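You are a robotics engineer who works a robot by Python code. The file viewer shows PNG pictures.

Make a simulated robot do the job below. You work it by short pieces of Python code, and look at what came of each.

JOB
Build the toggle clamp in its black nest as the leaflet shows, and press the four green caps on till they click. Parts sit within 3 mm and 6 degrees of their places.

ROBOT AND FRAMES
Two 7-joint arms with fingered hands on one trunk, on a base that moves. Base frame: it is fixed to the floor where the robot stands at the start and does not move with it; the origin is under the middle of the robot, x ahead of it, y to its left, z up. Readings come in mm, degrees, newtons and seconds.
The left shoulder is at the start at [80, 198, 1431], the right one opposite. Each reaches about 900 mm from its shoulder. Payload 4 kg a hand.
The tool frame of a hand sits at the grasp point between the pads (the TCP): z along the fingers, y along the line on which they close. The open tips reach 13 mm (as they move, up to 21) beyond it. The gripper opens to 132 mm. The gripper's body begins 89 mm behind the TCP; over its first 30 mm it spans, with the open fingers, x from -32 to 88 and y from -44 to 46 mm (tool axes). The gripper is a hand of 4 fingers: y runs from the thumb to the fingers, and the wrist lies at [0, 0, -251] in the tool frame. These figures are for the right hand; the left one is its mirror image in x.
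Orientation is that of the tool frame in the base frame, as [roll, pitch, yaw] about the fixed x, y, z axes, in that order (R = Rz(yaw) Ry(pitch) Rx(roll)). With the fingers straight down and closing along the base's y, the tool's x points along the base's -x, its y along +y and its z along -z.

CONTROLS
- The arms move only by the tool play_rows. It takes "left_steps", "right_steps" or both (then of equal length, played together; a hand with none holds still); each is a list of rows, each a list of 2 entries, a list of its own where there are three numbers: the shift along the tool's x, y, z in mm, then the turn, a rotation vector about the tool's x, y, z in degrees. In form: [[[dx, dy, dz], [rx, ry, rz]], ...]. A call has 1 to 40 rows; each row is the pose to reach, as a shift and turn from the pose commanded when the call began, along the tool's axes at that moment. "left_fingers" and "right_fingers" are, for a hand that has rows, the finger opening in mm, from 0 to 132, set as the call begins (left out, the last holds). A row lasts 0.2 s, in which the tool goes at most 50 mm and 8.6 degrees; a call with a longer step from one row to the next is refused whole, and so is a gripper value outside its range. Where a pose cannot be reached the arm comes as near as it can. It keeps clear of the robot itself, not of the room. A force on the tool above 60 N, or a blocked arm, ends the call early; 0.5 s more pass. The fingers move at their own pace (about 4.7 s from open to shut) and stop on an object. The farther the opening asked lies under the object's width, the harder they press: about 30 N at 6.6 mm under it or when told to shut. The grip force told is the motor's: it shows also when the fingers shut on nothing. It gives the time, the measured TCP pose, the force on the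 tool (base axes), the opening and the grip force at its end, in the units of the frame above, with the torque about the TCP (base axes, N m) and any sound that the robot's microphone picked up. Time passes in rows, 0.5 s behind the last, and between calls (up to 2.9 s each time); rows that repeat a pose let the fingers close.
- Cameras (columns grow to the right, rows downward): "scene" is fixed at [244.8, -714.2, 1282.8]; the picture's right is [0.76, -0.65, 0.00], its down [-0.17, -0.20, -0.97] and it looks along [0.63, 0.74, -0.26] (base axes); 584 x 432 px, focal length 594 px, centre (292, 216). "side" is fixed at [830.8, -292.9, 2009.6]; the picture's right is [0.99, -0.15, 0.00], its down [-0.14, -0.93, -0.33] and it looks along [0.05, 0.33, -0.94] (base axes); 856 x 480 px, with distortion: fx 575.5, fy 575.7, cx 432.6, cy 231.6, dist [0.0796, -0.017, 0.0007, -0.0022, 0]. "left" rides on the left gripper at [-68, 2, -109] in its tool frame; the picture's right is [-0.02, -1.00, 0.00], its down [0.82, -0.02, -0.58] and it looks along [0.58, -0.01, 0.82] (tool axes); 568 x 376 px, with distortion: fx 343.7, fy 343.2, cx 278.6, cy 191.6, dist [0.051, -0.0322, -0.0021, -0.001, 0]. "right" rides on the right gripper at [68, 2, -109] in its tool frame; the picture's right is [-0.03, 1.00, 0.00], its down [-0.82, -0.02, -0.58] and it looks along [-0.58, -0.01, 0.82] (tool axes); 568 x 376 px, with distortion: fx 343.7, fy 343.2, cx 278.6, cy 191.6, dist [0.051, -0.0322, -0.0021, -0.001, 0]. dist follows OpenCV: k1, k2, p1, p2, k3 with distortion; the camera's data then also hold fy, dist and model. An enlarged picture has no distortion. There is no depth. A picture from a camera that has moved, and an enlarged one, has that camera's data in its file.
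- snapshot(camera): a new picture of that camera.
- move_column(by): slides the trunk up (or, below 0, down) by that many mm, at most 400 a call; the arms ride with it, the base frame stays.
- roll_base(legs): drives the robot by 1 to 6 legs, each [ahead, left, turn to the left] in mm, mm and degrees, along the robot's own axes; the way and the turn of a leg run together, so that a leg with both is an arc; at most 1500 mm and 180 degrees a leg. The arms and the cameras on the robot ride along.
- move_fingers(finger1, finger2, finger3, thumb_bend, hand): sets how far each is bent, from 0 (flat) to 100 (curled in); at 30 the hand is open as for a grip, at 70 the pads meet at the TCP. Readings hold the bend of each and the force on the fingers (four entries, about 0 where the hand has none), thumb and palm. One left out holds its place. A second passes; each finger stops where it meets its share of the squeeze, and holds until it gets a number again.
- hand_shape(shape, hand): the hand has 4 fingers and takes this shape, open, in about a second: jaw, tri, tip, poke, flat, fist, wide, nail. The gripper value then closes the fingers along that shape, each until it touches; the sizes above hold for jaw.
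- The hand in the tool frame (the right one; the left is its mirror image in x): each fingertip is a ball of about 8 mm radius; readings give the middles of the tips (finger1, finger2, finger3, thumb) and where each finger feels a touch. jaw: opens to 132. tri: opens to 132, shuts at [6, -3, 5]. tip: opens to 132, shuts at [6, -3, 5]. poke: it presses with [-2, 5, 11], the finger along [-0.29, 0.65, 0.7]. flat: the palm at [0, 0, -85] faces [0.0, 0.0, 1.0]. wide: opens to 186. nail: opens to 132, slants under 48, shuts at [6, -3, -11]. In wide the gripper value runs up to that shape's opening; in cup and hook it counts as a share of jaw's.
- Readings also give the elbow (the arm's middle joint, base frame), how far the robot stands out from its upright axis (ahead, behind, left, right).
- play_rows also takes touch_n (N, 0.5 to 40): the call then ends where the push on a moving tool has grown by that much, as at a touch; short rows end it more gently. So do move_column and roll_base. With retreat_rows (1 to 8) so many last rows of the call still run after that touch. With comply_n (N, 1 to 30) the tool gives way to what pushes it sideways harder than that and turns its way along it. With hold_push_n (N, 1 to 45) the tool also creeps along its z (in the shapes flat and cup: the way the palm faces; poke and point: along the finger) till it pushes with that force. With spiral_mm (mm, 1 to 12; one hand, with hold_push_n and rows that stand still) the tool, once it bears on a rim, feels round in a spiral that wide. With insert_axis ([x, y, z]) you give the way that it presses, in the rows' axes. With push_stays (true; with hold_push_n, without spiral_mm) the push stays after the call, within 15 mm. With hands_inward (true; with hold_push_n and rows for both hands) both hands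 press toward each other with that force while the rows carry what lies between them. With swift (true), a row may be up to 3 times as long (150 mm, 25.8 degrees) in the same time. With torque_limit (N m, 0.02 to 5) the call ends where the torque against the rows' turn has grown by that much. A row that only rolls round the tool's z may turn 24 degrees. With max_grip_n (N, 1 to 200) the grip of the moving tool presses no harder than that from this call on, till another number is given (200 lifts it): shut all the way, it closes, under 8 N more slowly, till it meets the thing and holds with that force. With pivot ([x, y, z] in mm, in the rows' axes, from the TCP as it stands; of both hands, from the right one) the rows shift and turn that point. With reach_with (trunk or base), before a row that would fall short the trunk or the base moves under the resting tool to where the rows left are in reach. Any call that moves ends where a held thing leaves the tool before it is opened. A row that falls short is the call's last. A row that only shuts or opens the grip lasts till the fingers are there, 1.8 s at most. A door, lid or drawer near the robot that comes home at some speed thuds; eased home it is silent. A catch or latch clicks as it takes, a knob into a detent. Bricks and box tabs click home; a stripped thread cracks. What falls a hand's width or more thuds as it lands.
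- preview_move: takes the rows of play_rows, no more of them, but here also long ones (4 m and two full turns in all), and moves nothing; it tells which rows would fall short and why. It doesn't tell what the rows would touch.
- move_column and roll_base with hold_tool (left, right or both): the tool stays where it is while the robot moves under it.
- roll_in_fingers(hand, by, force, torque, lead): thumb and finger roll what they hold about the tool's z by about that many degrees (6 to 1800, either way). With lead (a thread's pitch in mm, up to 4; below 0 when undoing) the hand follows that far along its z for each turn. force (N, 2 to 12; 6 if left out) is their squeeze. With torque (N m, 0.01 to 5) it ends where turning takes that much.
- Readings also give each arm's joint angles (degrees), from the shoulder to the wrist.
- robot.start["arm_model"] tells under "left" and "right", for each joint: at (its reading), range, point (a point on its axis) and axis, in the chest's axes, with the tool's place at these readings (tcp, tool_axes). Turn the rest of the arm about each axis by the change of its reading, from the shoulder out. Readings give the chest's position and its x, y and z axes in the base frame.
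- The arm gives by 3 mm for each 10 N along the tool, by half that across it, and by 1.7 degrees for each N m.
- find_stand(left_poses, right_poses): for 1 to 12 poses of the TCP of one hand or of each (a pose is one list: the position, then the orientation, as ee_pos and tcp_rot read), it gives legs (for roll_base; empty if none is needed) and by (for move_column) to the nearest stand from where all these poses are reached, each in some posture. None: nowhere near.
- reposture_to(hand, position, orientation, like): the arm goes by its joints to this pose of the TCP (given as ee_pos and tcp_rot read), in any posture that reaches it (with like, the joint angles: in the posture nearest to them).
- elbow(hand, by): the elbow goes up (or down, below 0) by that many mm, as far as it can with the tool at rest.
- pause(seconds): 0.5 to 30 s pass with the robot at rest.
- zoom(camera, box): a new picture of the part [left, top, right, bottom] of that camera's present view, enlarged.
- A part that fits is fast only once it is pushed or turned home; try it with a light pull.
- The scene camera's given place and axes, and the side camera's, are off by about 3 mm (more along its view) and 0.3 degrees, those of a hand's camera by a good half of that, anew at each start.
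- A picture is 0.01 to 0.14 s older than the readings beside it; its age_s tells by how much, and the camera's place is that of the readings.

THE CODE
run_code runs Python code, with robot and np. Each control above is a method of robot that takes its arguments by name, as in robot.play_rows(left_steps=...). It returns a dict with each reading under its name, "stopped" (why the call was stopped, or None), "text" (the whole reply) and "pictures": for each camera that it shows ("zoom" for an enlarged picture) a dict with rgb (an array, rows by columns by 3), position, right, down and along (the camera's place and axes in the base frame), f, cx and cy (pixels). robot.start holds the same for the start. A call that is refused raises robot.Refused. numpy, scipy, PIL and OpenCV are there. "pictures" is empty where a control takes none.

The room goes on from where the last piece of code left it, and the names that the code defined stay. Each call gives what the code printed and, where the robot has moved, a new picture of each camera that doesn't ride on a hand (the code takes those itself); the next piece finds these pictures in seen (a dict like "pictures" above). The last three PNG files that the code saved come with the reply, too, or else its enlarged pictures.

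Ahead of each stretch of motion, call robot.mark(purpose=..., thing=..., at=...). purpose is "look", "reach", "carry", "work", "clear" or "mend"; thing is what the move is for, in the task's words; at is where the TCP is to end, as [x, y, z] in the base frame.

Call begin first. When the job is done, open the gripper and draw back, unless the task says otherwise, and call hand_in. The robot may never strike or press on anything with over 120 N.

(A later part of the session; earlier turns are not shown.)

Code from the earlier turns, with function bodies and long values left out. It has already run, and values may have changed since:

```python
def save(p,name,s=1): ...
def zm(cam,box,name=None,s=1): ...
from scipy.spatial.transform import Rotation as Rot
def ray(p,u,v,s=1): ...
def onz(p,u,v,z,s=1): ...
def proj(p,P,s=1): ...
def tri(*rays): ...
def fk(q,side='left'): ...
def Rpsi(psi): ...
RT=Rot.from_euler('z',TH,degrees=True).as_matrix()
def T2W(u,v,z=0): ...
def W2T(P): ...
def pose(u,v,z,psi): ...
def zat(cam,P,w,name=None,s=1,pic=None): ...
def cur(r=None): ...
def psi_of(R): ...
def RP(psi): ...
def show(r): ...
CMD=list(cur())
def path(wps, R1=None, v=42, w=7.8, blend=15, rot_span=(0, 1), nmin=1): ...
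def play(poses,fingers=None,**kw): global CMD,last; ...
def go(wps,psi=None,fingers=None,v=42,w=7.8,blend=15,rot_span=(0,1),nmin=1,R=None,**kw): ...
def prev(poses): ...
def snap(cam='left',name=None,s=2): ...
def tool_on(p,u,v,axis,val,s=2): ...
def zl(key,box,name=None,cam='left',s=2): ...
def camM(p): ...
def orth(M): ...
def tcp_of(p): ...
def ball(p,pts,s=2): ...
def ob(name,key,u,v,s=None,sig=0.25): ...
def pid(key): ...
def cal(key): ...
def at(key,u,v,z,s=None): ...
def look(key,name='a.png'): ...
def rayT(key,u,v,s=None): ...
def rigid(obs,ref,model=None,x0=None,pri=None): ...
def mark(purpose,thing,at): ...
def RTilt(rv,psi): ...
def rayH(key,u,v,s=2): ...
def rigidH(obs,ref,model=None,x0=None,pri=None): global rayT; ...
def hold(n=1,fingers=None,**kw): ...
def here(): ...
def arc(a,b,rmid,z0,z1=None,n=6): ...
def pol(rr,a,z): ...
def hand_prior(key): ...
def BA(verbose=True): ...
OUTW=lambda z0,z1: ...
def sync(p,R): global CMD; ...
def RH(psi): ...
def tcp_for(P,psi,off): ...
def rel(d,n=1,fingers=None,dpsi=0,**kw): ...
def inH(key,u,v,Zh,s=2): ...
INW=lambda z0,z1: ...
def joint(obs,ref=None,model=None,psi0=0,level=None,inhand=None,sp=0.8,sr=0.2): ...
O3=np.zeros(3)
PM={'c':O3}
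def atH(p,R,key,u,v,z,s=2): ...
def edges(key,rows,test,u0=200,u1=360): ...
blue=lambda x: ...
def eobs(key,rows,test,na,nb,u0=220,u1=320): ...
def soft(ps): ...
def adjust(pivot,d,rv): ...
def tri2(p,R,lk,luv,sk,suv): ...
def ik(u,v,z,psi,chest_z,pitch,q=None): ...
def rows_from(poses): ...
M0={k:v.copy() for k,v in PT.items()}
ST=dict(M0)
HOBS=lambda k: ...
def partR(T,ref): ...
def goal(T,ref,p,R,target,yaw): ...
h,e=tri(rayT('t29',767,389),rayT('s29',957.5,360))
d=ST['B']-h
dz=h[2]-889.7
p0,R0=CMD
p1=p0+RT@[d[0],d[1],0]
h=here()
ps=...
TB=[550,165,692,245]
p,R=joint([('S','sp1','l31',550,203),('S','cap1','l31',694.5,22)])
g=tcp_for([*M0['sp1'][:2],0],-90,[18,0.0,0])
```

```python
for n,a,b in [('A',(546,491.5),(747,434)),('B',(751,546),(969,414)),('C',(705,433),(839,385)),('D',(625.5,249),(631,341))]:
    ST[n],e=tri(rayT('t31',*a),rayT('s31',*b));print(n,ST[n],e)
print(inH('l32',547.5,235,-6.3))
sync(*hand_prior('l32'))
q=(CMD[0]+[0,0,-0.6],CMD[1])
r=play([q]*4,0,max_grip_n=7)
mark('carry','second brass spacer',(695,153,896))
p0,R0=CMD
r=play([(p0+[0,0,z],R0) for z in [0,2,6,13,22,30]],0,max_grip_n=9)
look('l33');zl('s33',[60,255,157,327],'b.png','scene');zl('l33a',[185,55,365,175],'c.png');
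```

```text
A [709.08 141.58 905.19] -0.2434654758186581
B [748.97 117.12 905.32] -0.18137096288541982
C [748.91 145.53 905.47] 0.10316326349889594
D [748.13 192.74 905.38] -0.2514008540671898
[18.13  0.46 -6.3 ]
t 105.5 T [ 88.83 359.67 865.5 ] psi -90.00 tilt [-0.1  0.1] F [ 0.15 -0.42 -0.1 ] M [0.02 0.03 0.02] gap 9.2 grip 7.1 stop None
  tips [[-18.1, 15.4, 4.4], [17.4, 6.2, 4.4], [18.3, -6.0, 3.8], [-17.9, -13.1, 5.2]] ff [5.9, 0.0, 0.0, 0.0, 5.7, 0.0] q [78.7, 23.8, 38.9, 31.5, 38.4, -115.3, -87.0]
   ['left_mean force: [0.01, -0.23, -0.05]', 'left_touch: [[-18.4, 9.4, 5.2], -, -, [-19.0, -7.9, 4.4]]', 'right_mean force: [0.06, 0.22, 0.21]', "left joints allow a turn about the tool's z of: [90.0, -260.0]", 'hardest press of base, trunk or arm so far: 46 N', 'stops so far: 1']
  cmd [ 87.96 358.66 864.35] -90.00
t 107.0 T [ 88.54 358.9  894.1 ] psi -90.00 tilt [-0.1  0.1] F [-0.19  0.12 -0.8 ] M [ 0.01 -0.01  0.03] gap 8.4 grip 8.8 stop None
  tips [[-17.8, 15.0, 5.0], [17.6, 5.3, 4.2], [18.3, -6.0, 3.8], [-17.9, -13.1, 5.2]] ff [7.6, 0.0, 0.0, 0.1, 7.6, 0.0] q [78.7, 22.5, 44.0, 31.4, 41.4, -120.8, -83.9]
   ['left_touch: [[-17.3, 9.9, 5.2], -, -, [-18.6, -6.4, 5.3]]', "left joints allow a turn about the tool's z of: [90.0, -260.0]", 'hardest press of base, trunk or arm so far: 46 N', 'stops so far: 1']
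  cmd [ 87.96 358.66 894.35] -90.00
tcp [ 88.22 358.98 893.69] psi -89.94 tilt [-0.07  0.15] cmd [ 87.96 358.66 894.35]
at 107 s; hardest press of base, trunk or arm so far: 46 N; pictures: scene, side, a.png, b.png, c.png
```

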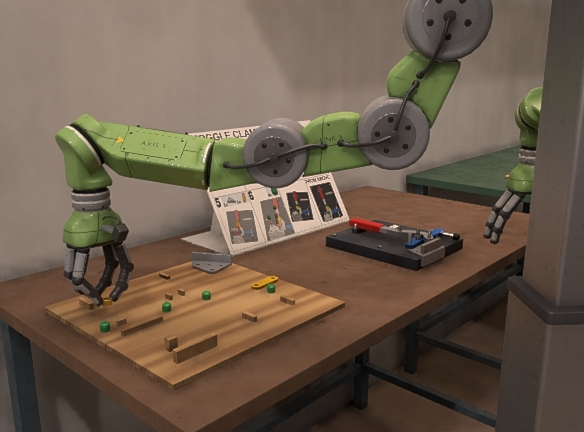

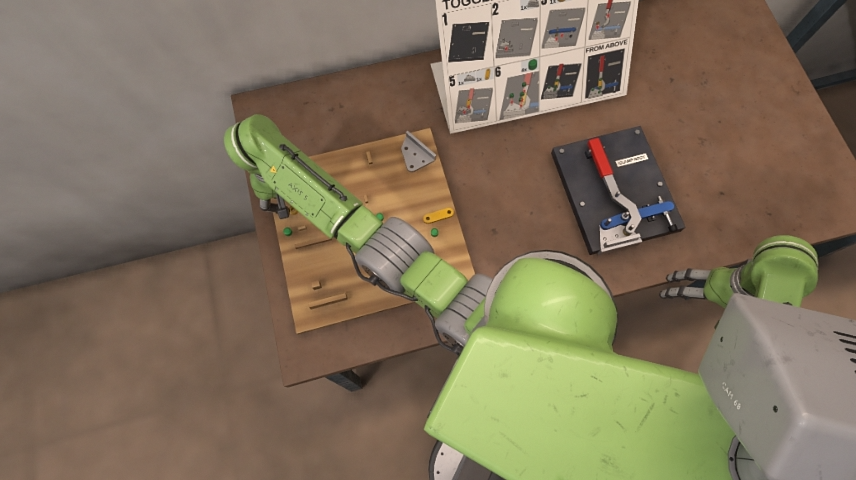

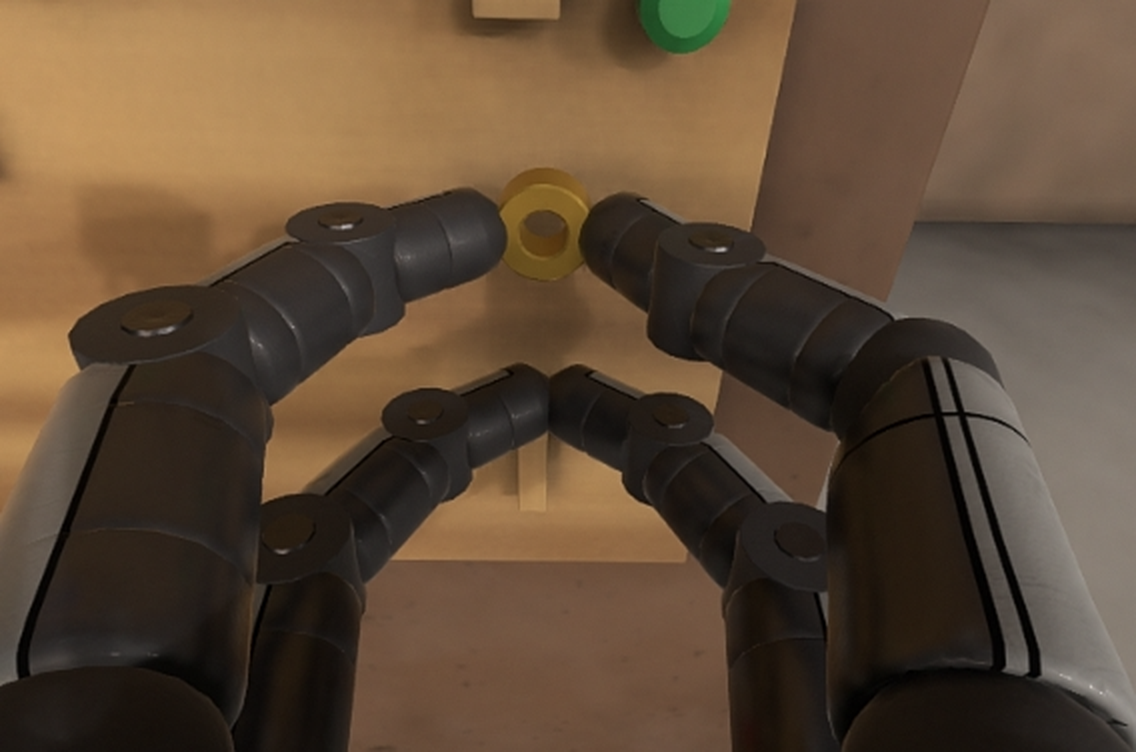

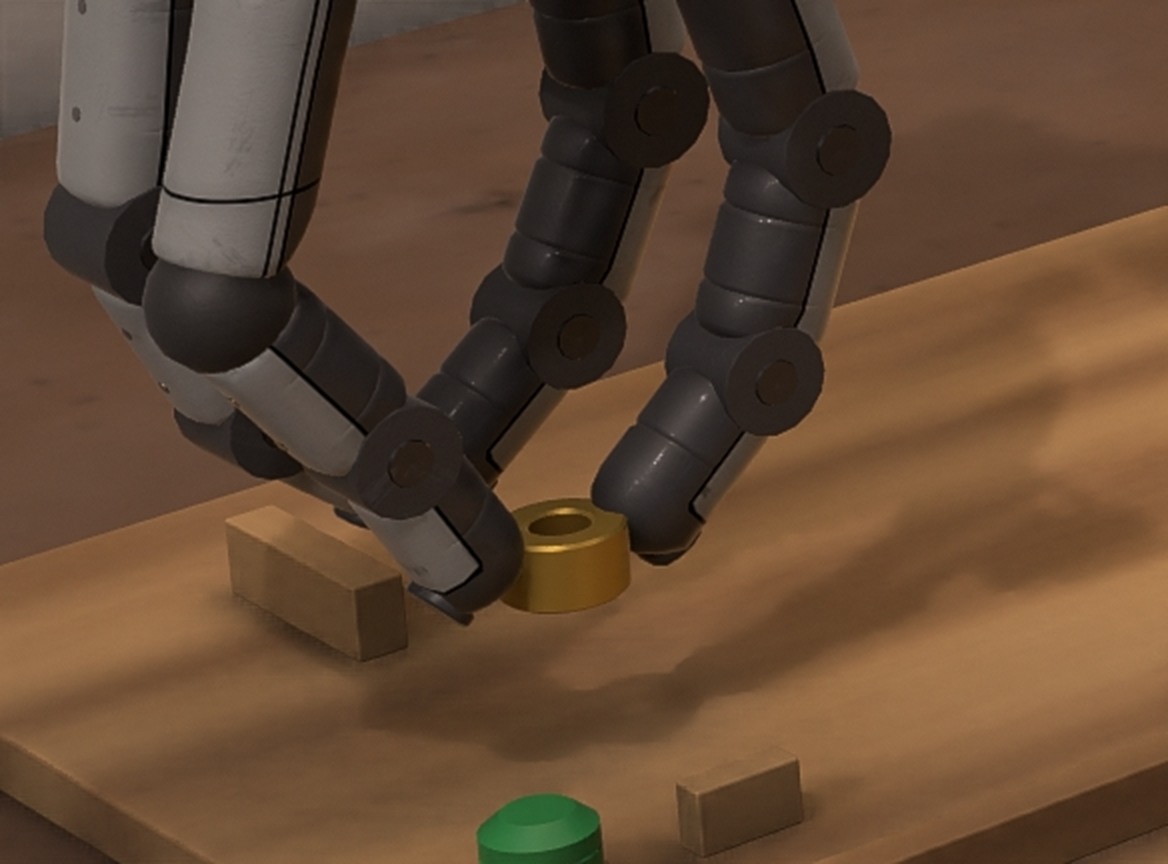

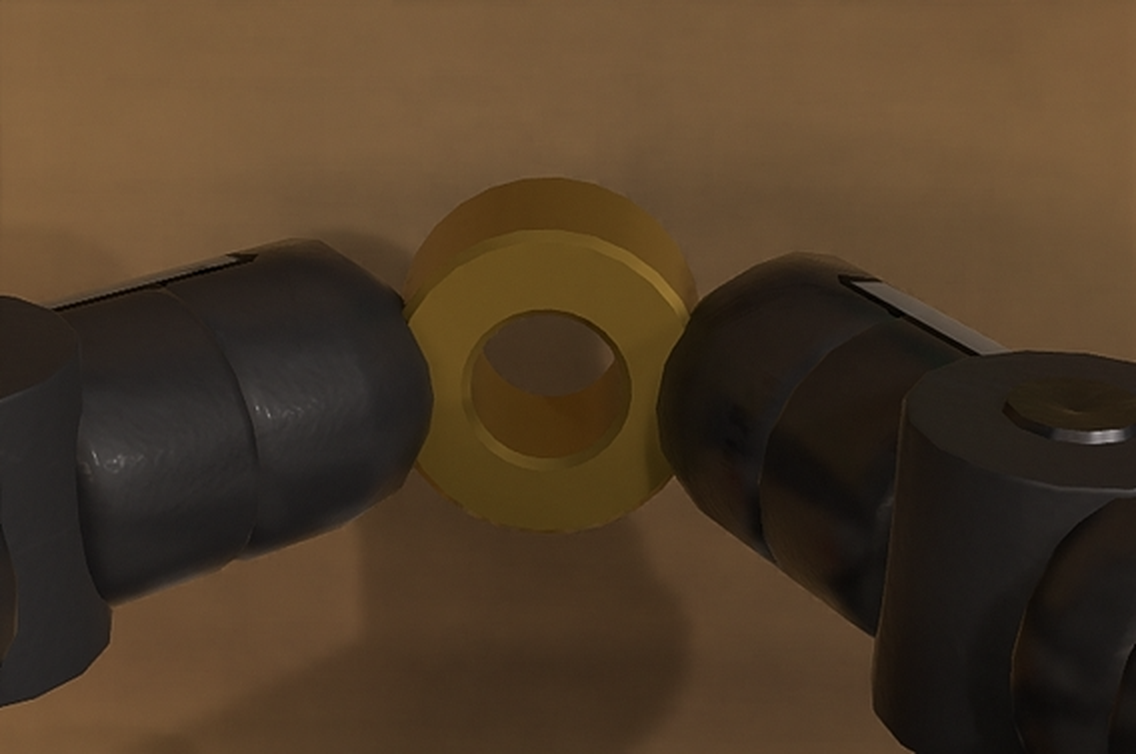

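```python
Ts,p,R=joint([('S','cap1','l33',686,9),('P','c','l33a',547,389),('P','c','s33',560,523)],O3,PM)
spH=R.T@(Ts(O3)-p);sync(p,R)
g=tcp_for(ST['A']+[0,0,16],-45,spH);print(g)
ps=soft(path([here()+[15,0,22],pol(440,85,930),pol(425,66,936),pol(418,50,938),g+[0,3,11],g],RP(-45),blend=10,rot_span=(0.1,0.85)));print(len(ps));prev(ps)
r=play(ps);look('l34');zl('s34',[360,195,457,267],'b.png','scene');zl('l34a',[185,55,365,175],'c.png');
```

```text
hand [ 88.91 358.47 893.74] d [ 0.53 -0.47 -0.15 -0.01 -0.01  0.03] cmd [ 87.96 358.66 894.35] res/sig [0.2, 0.0, 0.1]
part [ 89.99 340.4  887.45] rot [0. 0. 0.] in hand [18.09  1.08 -6.25] [-0.04 -0.15 89.94]
[695.52 153.61 927.44]
21
every row is in reach
left fingertips at the last pose, as now bent (base frame): [[1255.0, 74.0, 926.0], [1221.0, 89.0, 927.0], [1214.0, 80.0, 927.0], [1238.0, 52.0, 926.0]]
t 112.3 T [694.48 153.8  931.  ] psi -45.10 tilt [ 0.49 -0.07] F [-0.21  0.83 -0.1 ] M [-0.02 -0.02 -0.02] gap 8.4 grip 9.2 stop None
  tips [[-17.8, 15.0, 5.0], [17.6, 5.3, 4.2], [18.3, -6.0, 3.8], [-17.9, -13.1, 5.2]] ff [7.6, 0.0, 0.1, 0.0, 7.6, 0.0] q [-7.2, -33.7, 95.6, 42.4, 48.0, -131.0, 53.3]
   ['left_touch: [[-17.2, 9.9, 5.0], -, -, [-19.1, -7.2, 4.5]]', "left joints allow a turn about the tool's z of: [250.0, -110.0]", 'hardest press of base, trunk or arm so far: 46 N', 'stops so far: 1']
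  cmd [695.52 153.61 927.44] -45.00
tcp [694.5  153.85 930.21] psi -44.94 tilt [ 0.37 -0.22] cmd [695.52 153.61 927.44]
at 112 s; hardest press of base, trunk or arm so far: 46 N; pictures: scene, side, a.png, b.png, c.png
```

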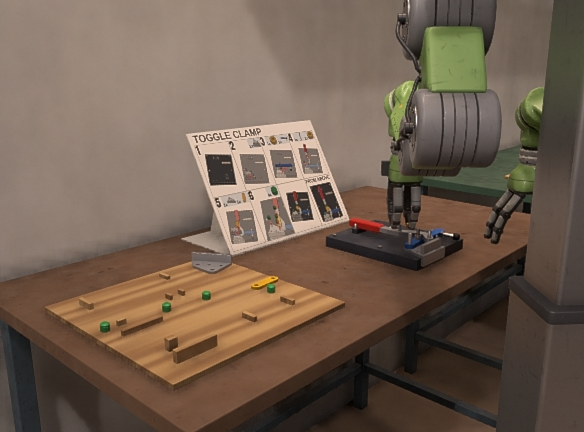

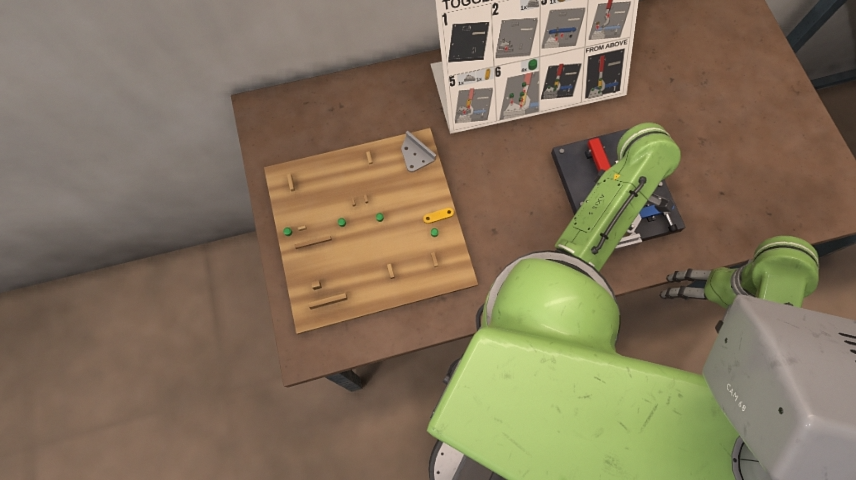

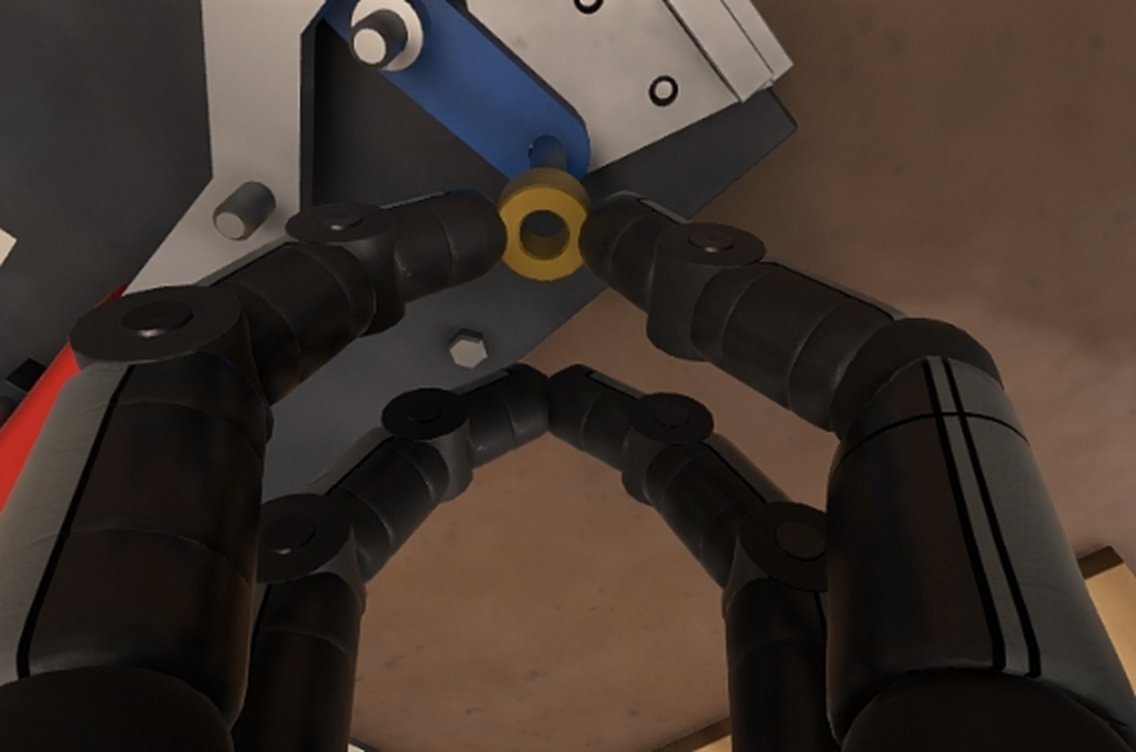

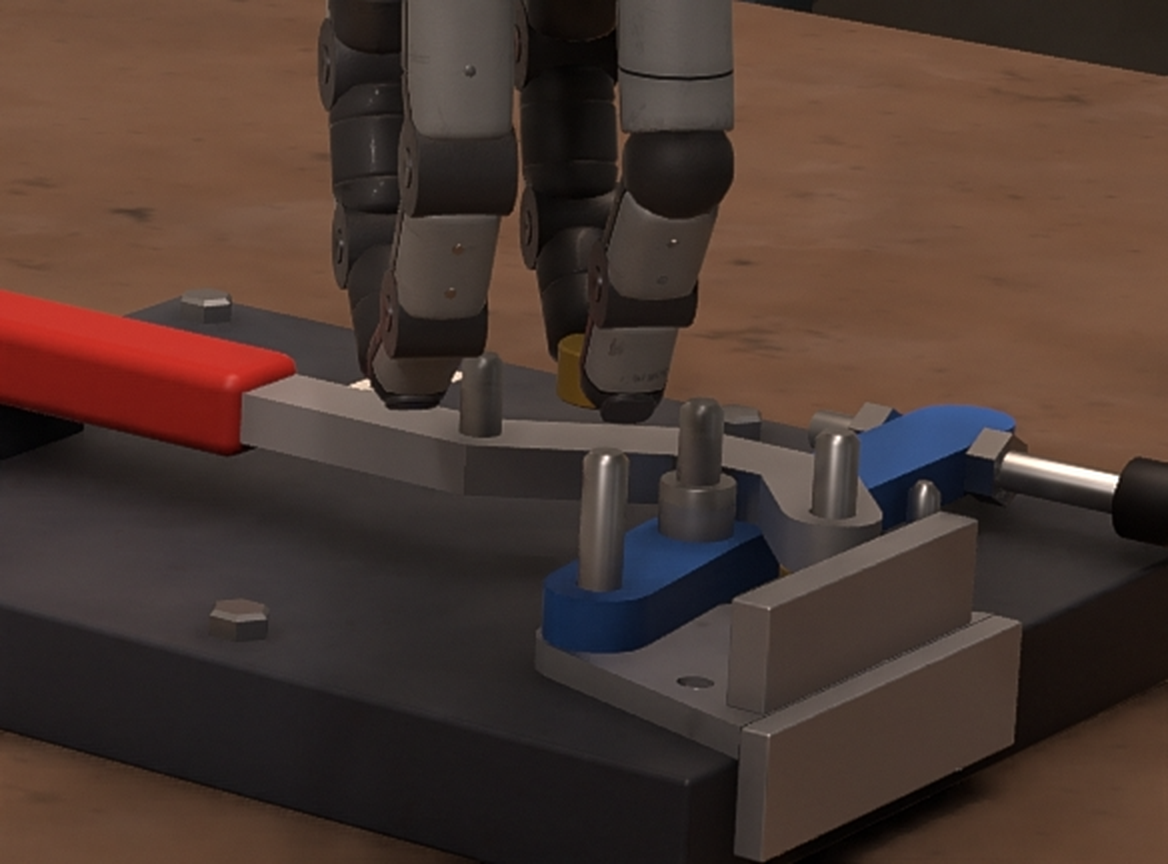

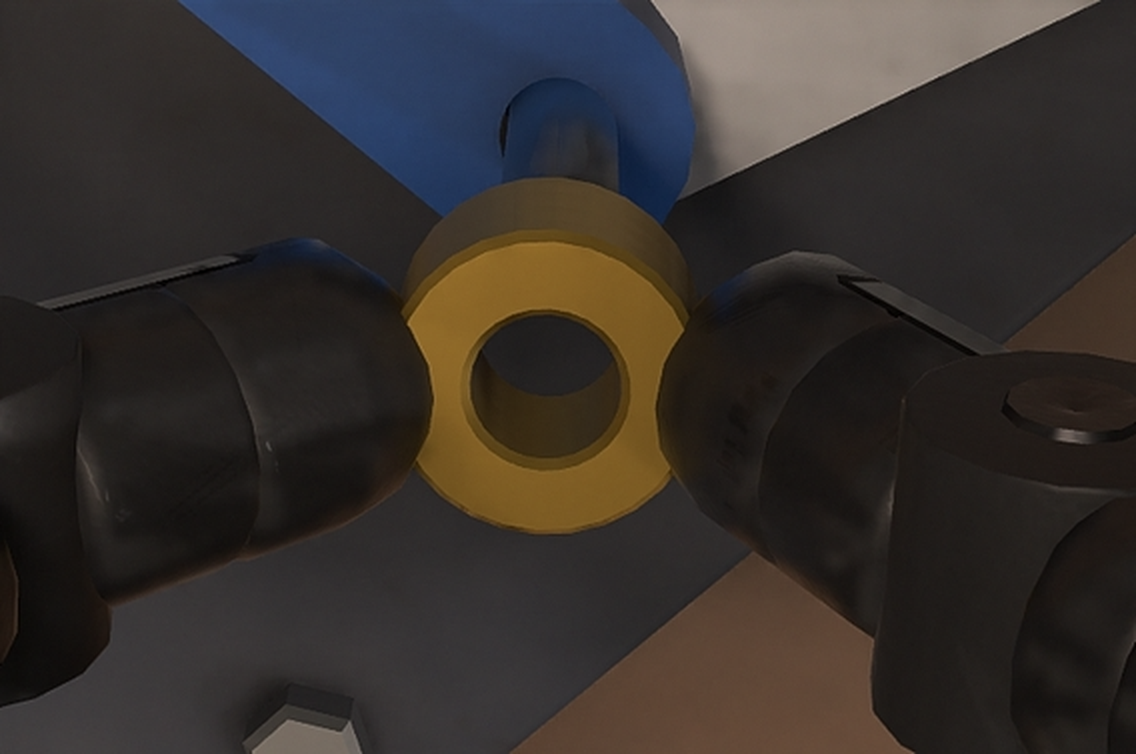

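```python
Ts,p,R=joint([('S','C','l34',368.5,45),('S','D','l34',227,225),('S','np1','l34',664,89),('S','boltL','l34',467,352),('V','A','l34a',561,160),('P','c','l34a',546,389),('P','c','s34',607,349)],O3,PM,inhand=lambda t,Q:np.array([(t[2]-spH[2])/0.4]))
d=ST['A']-Ts(O3);print(d);dz=Ts(O3)[2]-889.9
assert np.abs(d[:2]).max()<2.5
sync(p,R)
p1,R1=adjust(Ts(O3),[d[0],d[1],0],Rot.from_matrix(RH(-45)@R.T).as_rotvec(degrees=True))
r=play([(p1+[0,0,-z*dz],R1) for z in [.06,.15,.23,.3,.39,.52,.66,.8,.91,.97,1]],touch_n=3)
look('l35');zl('s35',[360,195,457,267],'b.png','scene');
```

```text
hand [694.86 154.12 930.53] d [ 0.37  0.29 -0.08  0.09  0.17  0.04] cmd [695.52 153.61 927.44] res/sig [0.8, 2.0, 2.1, 1.0, 2.4, 0.4, 0.7]
part [708.6  141.99 924.65] rot [0. 0. 0.] in hand [18.26  1.12 -5.95] [-0.05  0.27 44.98]
[  0.48  -0.41 -19.46]
t 114.7 T [694.26 153.62 896.4 ] psi -45.10 tilt [-0.07 -0.21] F [ 0.2  -0.02 -0.4 ] M [0.   0.   0.01] gap 8.3 grip 8.6 stop None
  tips [[-17.8, 15.0, 5.0], [17.6, 5.3, 4.2], [18.3, -6.0, 3.8], [-17.9, -13.1, 5.2]] ff [7.5, 0.0, 0.0, 0.0, 7.8, 0.1] q [-7.4, -32.2, 89.9, 42.8, 44.3, -125.4, 50.0]
   ['left_touch: [[-17.4, 10.1, 4.4], -, -, [-18.7, -6.3, 5.6]]', "left joints allow a turn about the tool's z of: [250.0, -120.0]", 'hardest press of base, trunk or arm so far: 46 N', 'stops so far: 1']
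  cmd [695.37 153.7  895.85] -45.00
tcp [694.64 152.73 896.18] psi -44.96 tilt [-0.08 -0.23] cmd [695.37 153.7  895.85]
at 115 s; hardest press of base, trunk or arm so far: 46 N; pictures: scene, side, a.png, b.png
```

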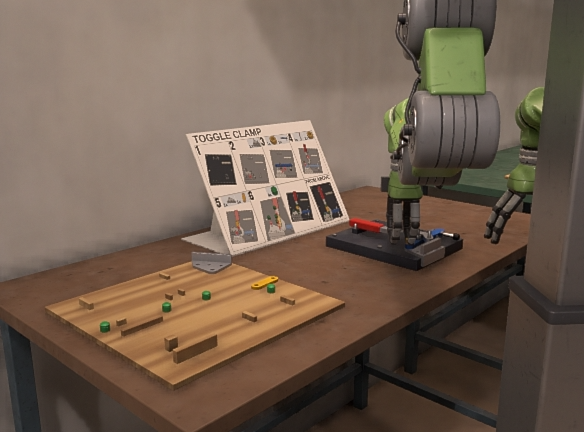

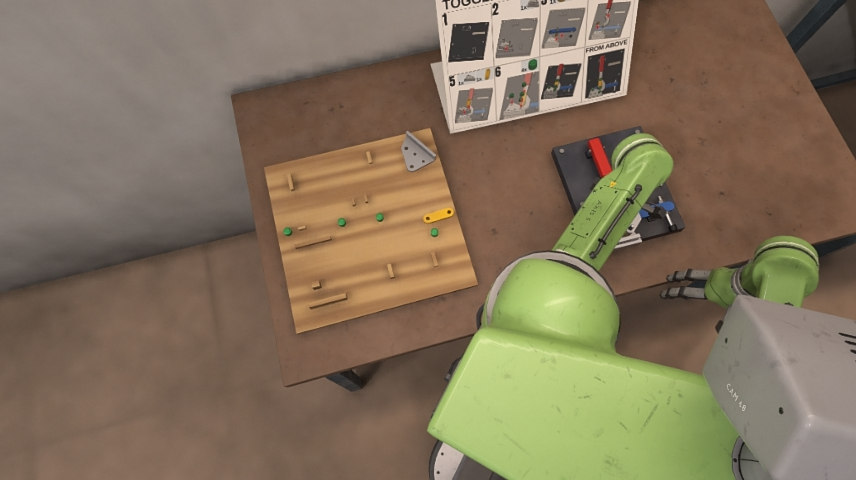

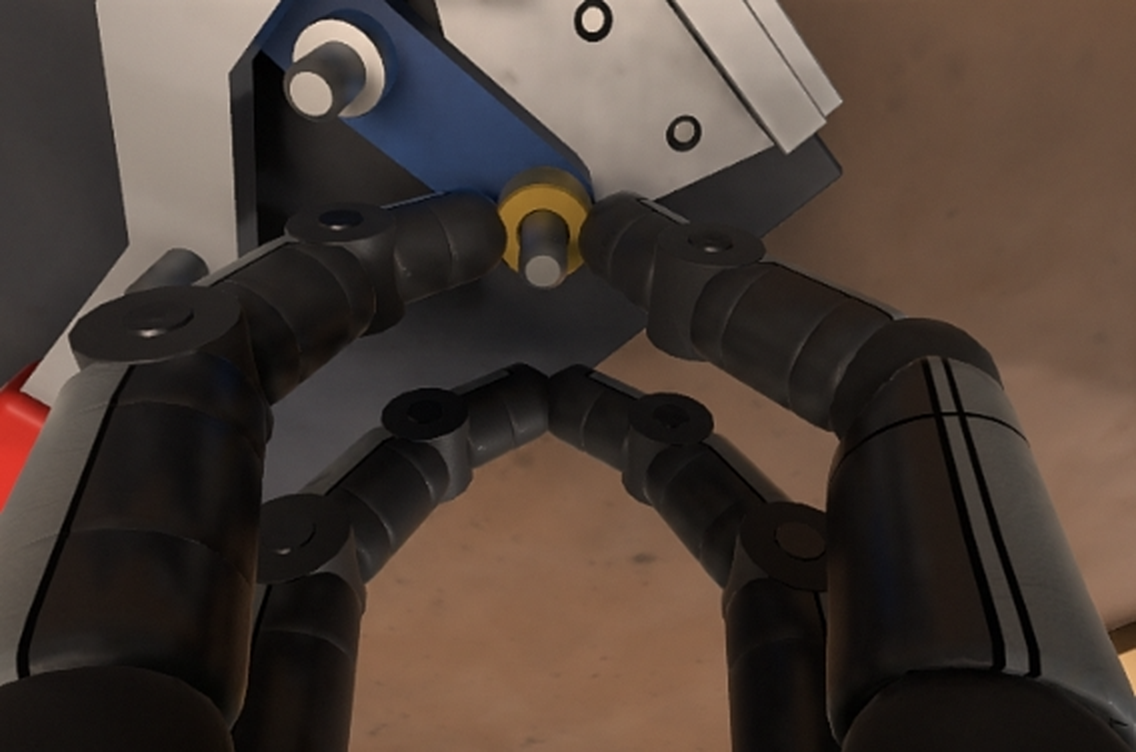

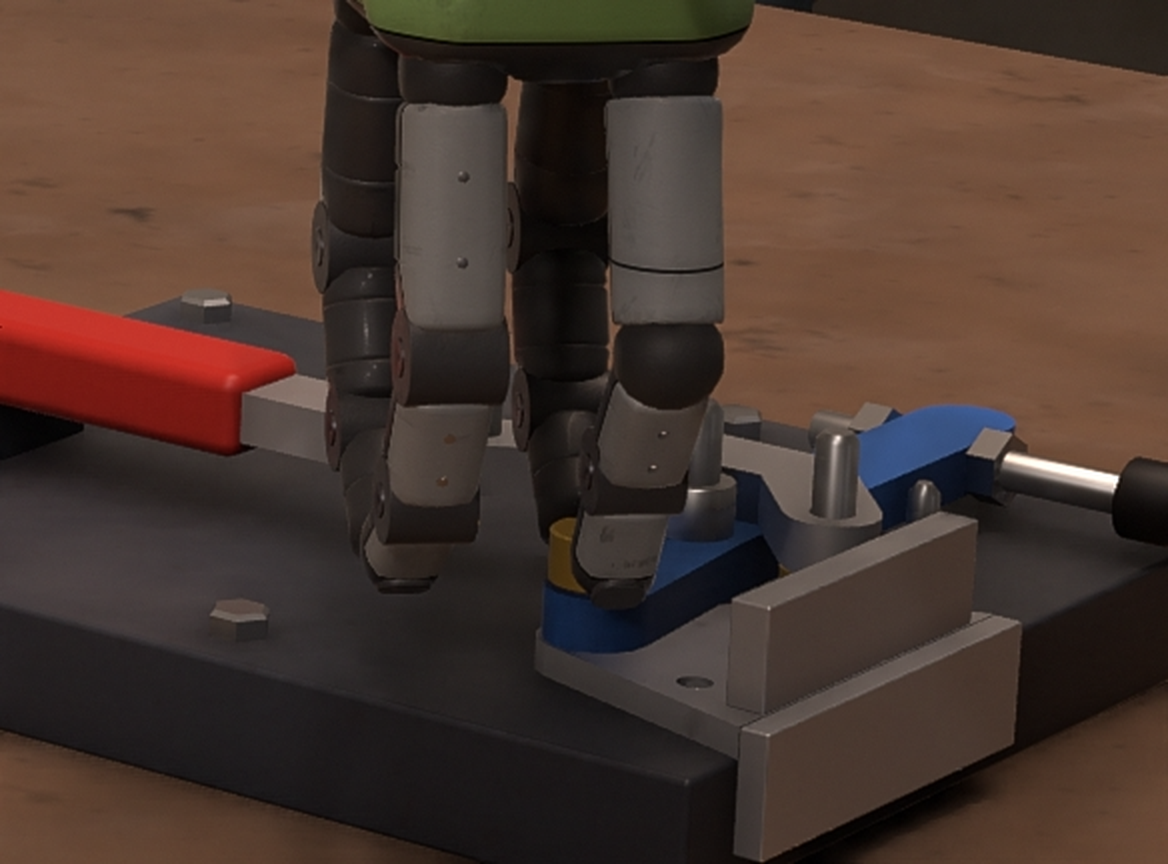

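```python
PL={k:M0[k].copy() for k in ['plA','plB','pl3','pl4']}
for n,a,b in [('iB',(707,27),(486,145)),('oB',(716,18),(498,137)),('oA',(910,180),(948,165)),('iA',(901,189),(941,177))]:
    PL[n],e=tri(rayT('t_plate',*a),rayT('s_plate',*b));print(n,PL[n],e)
ang=lambda d:np.degrees(np.arctan2(d[1],d[0]))
yawP=ang(ST['B']-ST['A'])-ang(PL['plB']-PL['plA']);psiP=ang(PL['iA']+PL['oA']-PL['iB']-PL['oB']);print(yawP,psiP,np.linalg.norm(ST['B']-ST['A']),np.linalg.norm(PL['plB']-PL['plA']))
mid=(PL['iA']+PL['oA']+PL['iB']+PL['oB'])/4;print(mid,'in nest',ST['A']+RH(yawP)@(mid-PL['plA']))
gP=mid+RH(psiP)@[4,0,0]
sync(*hand_prior('l35'))
mark('clear','second brass spacer',(697,160,930))
r=rel([0,0,0.3],3,25,max_grip_n=200)
mark('reach','grey cover plate',(gP[0],gP[1],873))
h=here()
ps=soft(path([h+[0,0,36],pol(420,50,934),pol(440,70,928),pol(480,86,920),gP+[0,0,40],gP+[0,0,21]],RP(psiP),blend=8,rot_span=(0.1,0.8)));print(len(ps));prev(ps)
r=play(ps,25);look('l36');zl('t36',TB,'b.png','side',1.5);
```

```text
iB [362.44 463.76 871.97] 0.37036249949930133
oB [366.37 465.8  872.18] -0.38465569011966516
oA [412.4  391.8  872.19] 0.048265678166394196
iA [408.88 389.86 871.22] -0.04617778479908501
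-122.4195012577019 -57.98407113226727 46.79065045442789 46.40408128539598
[387.52 427.8  871.89] in nest [726.18  92.49 922.46]
t 116.6 T [694.09 153.94 896.5 ] psi -45.10 tilt [-0.07 -0.21] F [1.57 0.52 1.  ] M [ 0.01 -0.01  0.  ] gap 25.8 grip 0.1 stop None
  tips [[-17.4, 22.4, 5.7], [18.0, 21.0, 5.5], [17.9, -20.0, 5.3], [-17.3, -19.6, 5.1]] ff [0.4, 0.0, 0.1, 0.0, 0.0, 0.0] q [-7.4, -32.3, 89.9, 42.9, 44.2, -125.4, 50.0]
   ['left_touch: [[-23.0, 20.8, 14.7], -, -, -]', "left joints allow a turn about the tool's z of: [250.0, -120.0]", 'hardest press of base, trunk or arm so far: 46 N', 'stops so far: 1']
  cmd [694.45 153.17 896.59] -45.03
15
every row is in reach
left fingertips at the last pose, as now bent (base frame): [[926.0, 306.0, 889.0], [903.0, 334.0, 889.0], [872.0, 309.0, 889.0], [894.0, 281.0, 888.0]]
t 120.6 T [389.42 424.05 893.2 ] psi -58.10 tilt [-0.02  0.22] F [ 0.79  0.71 -0.4 ] M [0.   0.02 0.04] gap 26.0 grip 0.1 stop None
  tips [[-18.0, 21.1, 5.6], [18.0, 21.0, 5.5], [17.9, -20.0, 5.3], [-17.3, -19.6, 5.1]] ff [0.0, 0.0, 0.1, 0.1, 0.0, 0.0] q [44.7, 10.1, 58.4, 30.1, 41.9, -121.8, -17.3]
   ["left joints allow a turn about the tool's z of: [170.0, -190.0]", 'hardest press of base, trunk or arm so far: 46 N', 'stops so far: 1']
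  cmd [389.64 424.41 892.89] -57.98
tcp [389.84 423.26 893.09] psi -57.90 tilt [-0.02  0.18] cmd [389.64 424.41 892.89]
at 121 s; hardest press of base, trunk or arm so far: 46 N; pictures: scene, side, a.png, b.png
```

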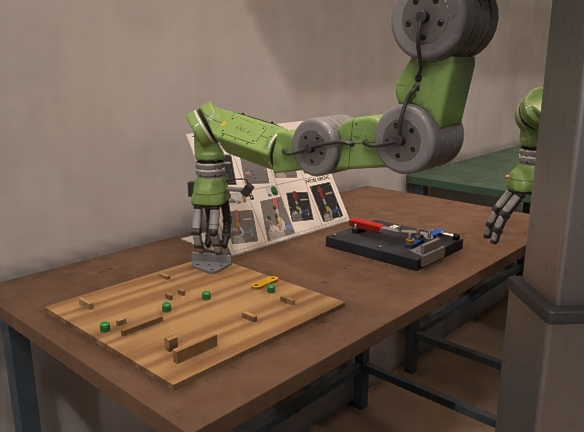

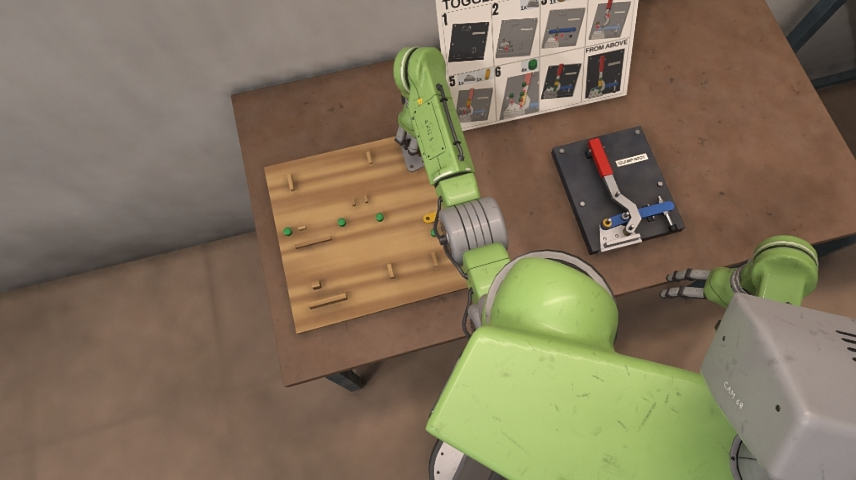

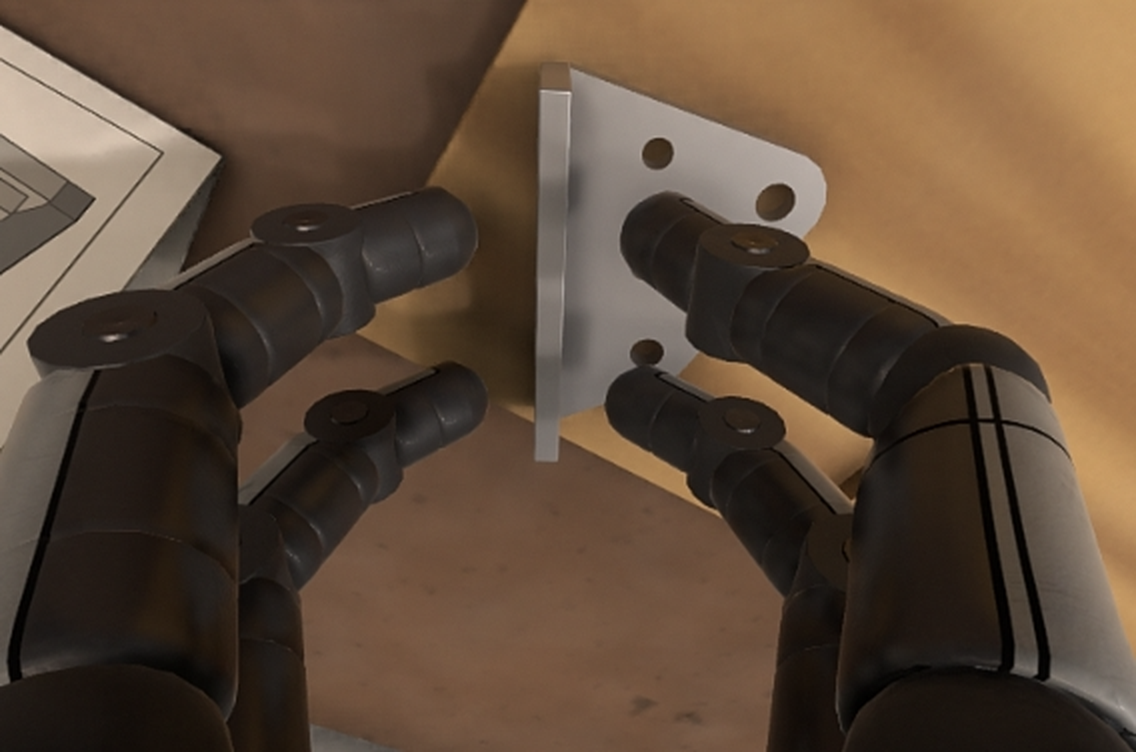

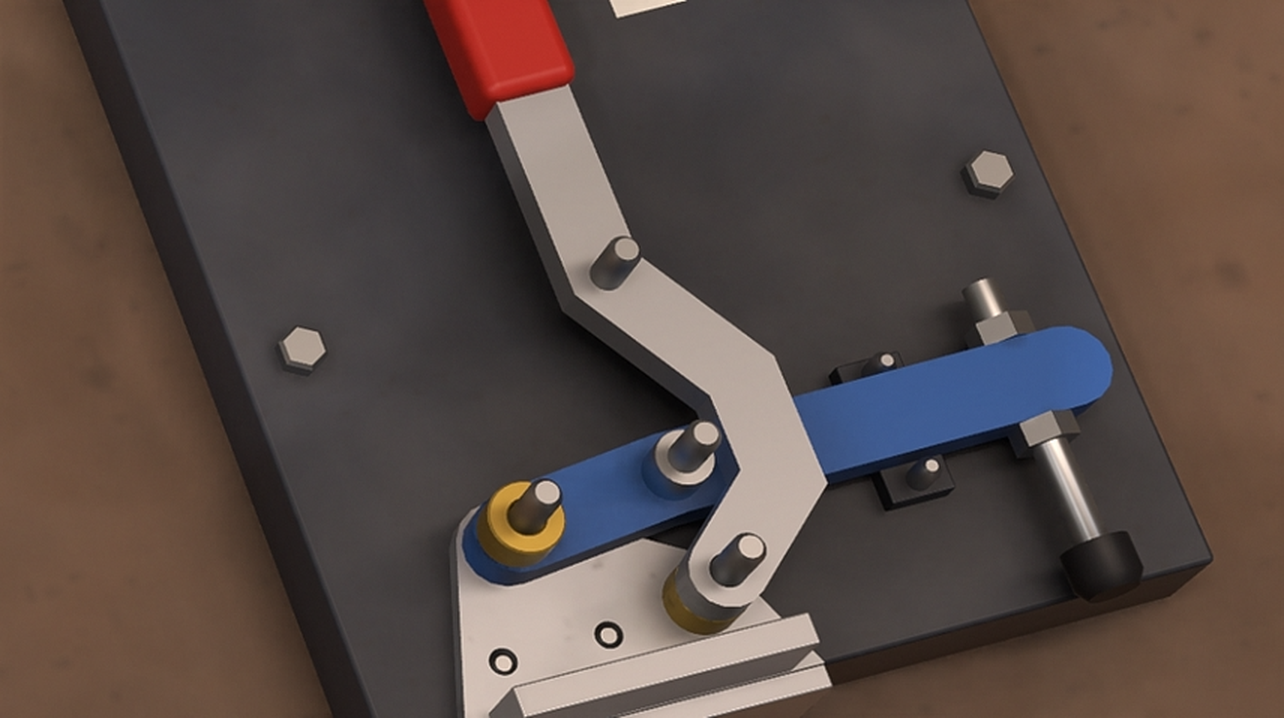

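```python
p,R=joint([('S','pl4','l36',657.5,153),('S','plA','l36',775,202),('S','plB','l36',647,353)])
def hray(p,R,key,u,v,s=2):
    c,d=rayH(key,u,v,s);return p+R@c,R@d
for n,a,b,c in [('iB',(707,27),(486,145),(558,461.5)),('oB',(716,18),(498,137),(535,461)),('oA',(910,180),(948,165),(540,91)),('iA',(901,189),(941,177),(571,92))]:
    x,e=tri(rayT('t_plate',*a),rayT('s_plate',*b),hray(p,R,'l36',*c));PL[n]=atH(p,R,'l36',*c,871.9);print(n,x,e,PL[n])
psiP=ang(PL['iA']+PL['oA']-PL['iB']-PL['oB']);mid=(PL['iA']+PL['oA']+PL['iB']+PL['oB'])/4;gP=mid+RH(psiP)@[4,-0.2,0];print(psiP,gP)
sync(p,R)
r=play(soft(path([gP+[0,0,14],gP+[0,0,0.8]],RP(psiP),v=9,blend=3,rot_span=(0,0.6))),15)
look('l37',None)
r=hold(2,0)
if r['left_finger_gap']>1.5 and min(np.array(r['left_finger forces'])[[0,1,2,4]])>8:
    mark('carry','grey cover plate',(722,92.5,913))
    h=here();r=go([h+[0,0,14],h+[4,-10,30]],v=12,blend=4)
look('l38');zl('s38',[165,215,265,290],'b.png','scene');
```

```text
hand [389.82 423.94 893.05] d [ 0.19  0.28 -0.09  0.01 -0.01  0.04] cmd [389.64 424.41 892.89] res/sig [0.5, 0.1, 0.3]
iB [362.12 463.38 872.33] 0.4083026850684013 [361.6 463.7 871.9]
oB [366.56 466.18 872.08] 0.3563794997485629 [366.51 466.74 871.9 ]
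oA [412.38 392.11 872.11] 0.43475340808859075 [412.13 392.54 871.9 ]
iA [408.22 389.5  871.73] 0.7619968846818845 [407.49 389.68 871.9 ]
-58.308460960816454 [388.87 424.66 871.9 ]
t 122.1 T [389.06 424.4  871.5 ] psi -58.30 tilt [ 0.14 -0.03] F [0.31 0.06 0.6 ] M [0.02 0.03 0.01] gap 16.3 grip 0.0 stop None
  tips [[-17.1, 16.2, 5.2], [19.0, 15.6, 5.6], [18.0, -16.4, 5.4], [-17.7, -15.3, 4.9]] ff [0.0, 0.0, 0.0, 0.0, 0.0, 0.0] q [44.7, 11.3, 54.7, 30.0, 39.9, -118.2, -19.8]
   ["left joints allow a turn about the tool's z of: [160.0, -200.0]", 'hardest press of base, trunk or arm so far: 46 N', 'stops so far: 1']
  cmd [388.87 424.66 872.7 ] -58.31
tcp [390.26 425.9  872.48] psi -58.16 tilt [-0.11 -0.09] cmd [388.87 424.66 872.7 ]
t 123.5 T [389.47 425.35 871.4 ] psi -58.30 tilt [ 0.14 -0.03] F [-0.45  0.45  1.1 ] M [-0.01 -0.01  0.03] gap 2.5 grip 29.9 stop None
  tips [[-17.7, 6.3, 5.4], [18.0, 6.5, 4.6], [17.9, -8.5, 3.6], [-17.9, -8.0, 4.4]] ff [27.7, 26.7, 26.1, 0.1, 28.4, 0.1] q [44.8, 11.3, 54.6, 30.0, 39.9, -118.1, -19.8]
   ['left_mean force: [-0.26, 0.03, 0.25]', 'left_touch: [[-18.1, 3.8, 5.3], [17.9, 3.3, 4.6], [17.7, -3.0, 4.5], [-17.3, -2.8, 3.1]]', 'right_mean force: [0.17, -0.1, 0.19]', "left joints allow a turn about the tool's z of: [160.0, -200.0]", 'hardest press of base, trunk or arm so far: 46 N', 'stops so far: 1']
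  cmd [388.87 424.66 872.7 ] -58.31
t 124.8 T [393.12 415.17 903.8 ] psi -58.30 tilt [0.17 0.11] F [-0.21 -0.08 -2.3 ] M [ 0.04 -0.    0.01] gap 2.9 grip 30.0 stop None
  tips [[-17.7, 6.3, 5.4], [18.0, 6.5, 4.6], [17.9, -8.5, 3.6], [-17.9, -8.0, 4.4]] ff [27.9, 26.5, 26.0, 0.1, 28.3, 0.0] q [44.3, 7.0, 62.5, 30.6, 43.5, -124.4, -15.7]
   ['left_touch: [[-17.2, 3.5, 5.7], [17.5, 2.3, 3.9], [18.4, -2.7, 4.2], [-17.7, -2.5, 4.0]]', "left joints allow a turn about the tool's z of: [170.0, -190.0]", 'hardest press of base, trunk or arm so far: 46 N', 'stops so far: 1']
  cmd [392.87 414.66 902.7 ] -58.31
tcp [393.93 413.65 903.45] psi -58.19 tilt [0.04 0.17] cmd [392.87 414.66 902.7 ]
at 125 s; hardest press of base, trunk or arm so far: 46 N; pictures: scene, side, a.png, b.png
```

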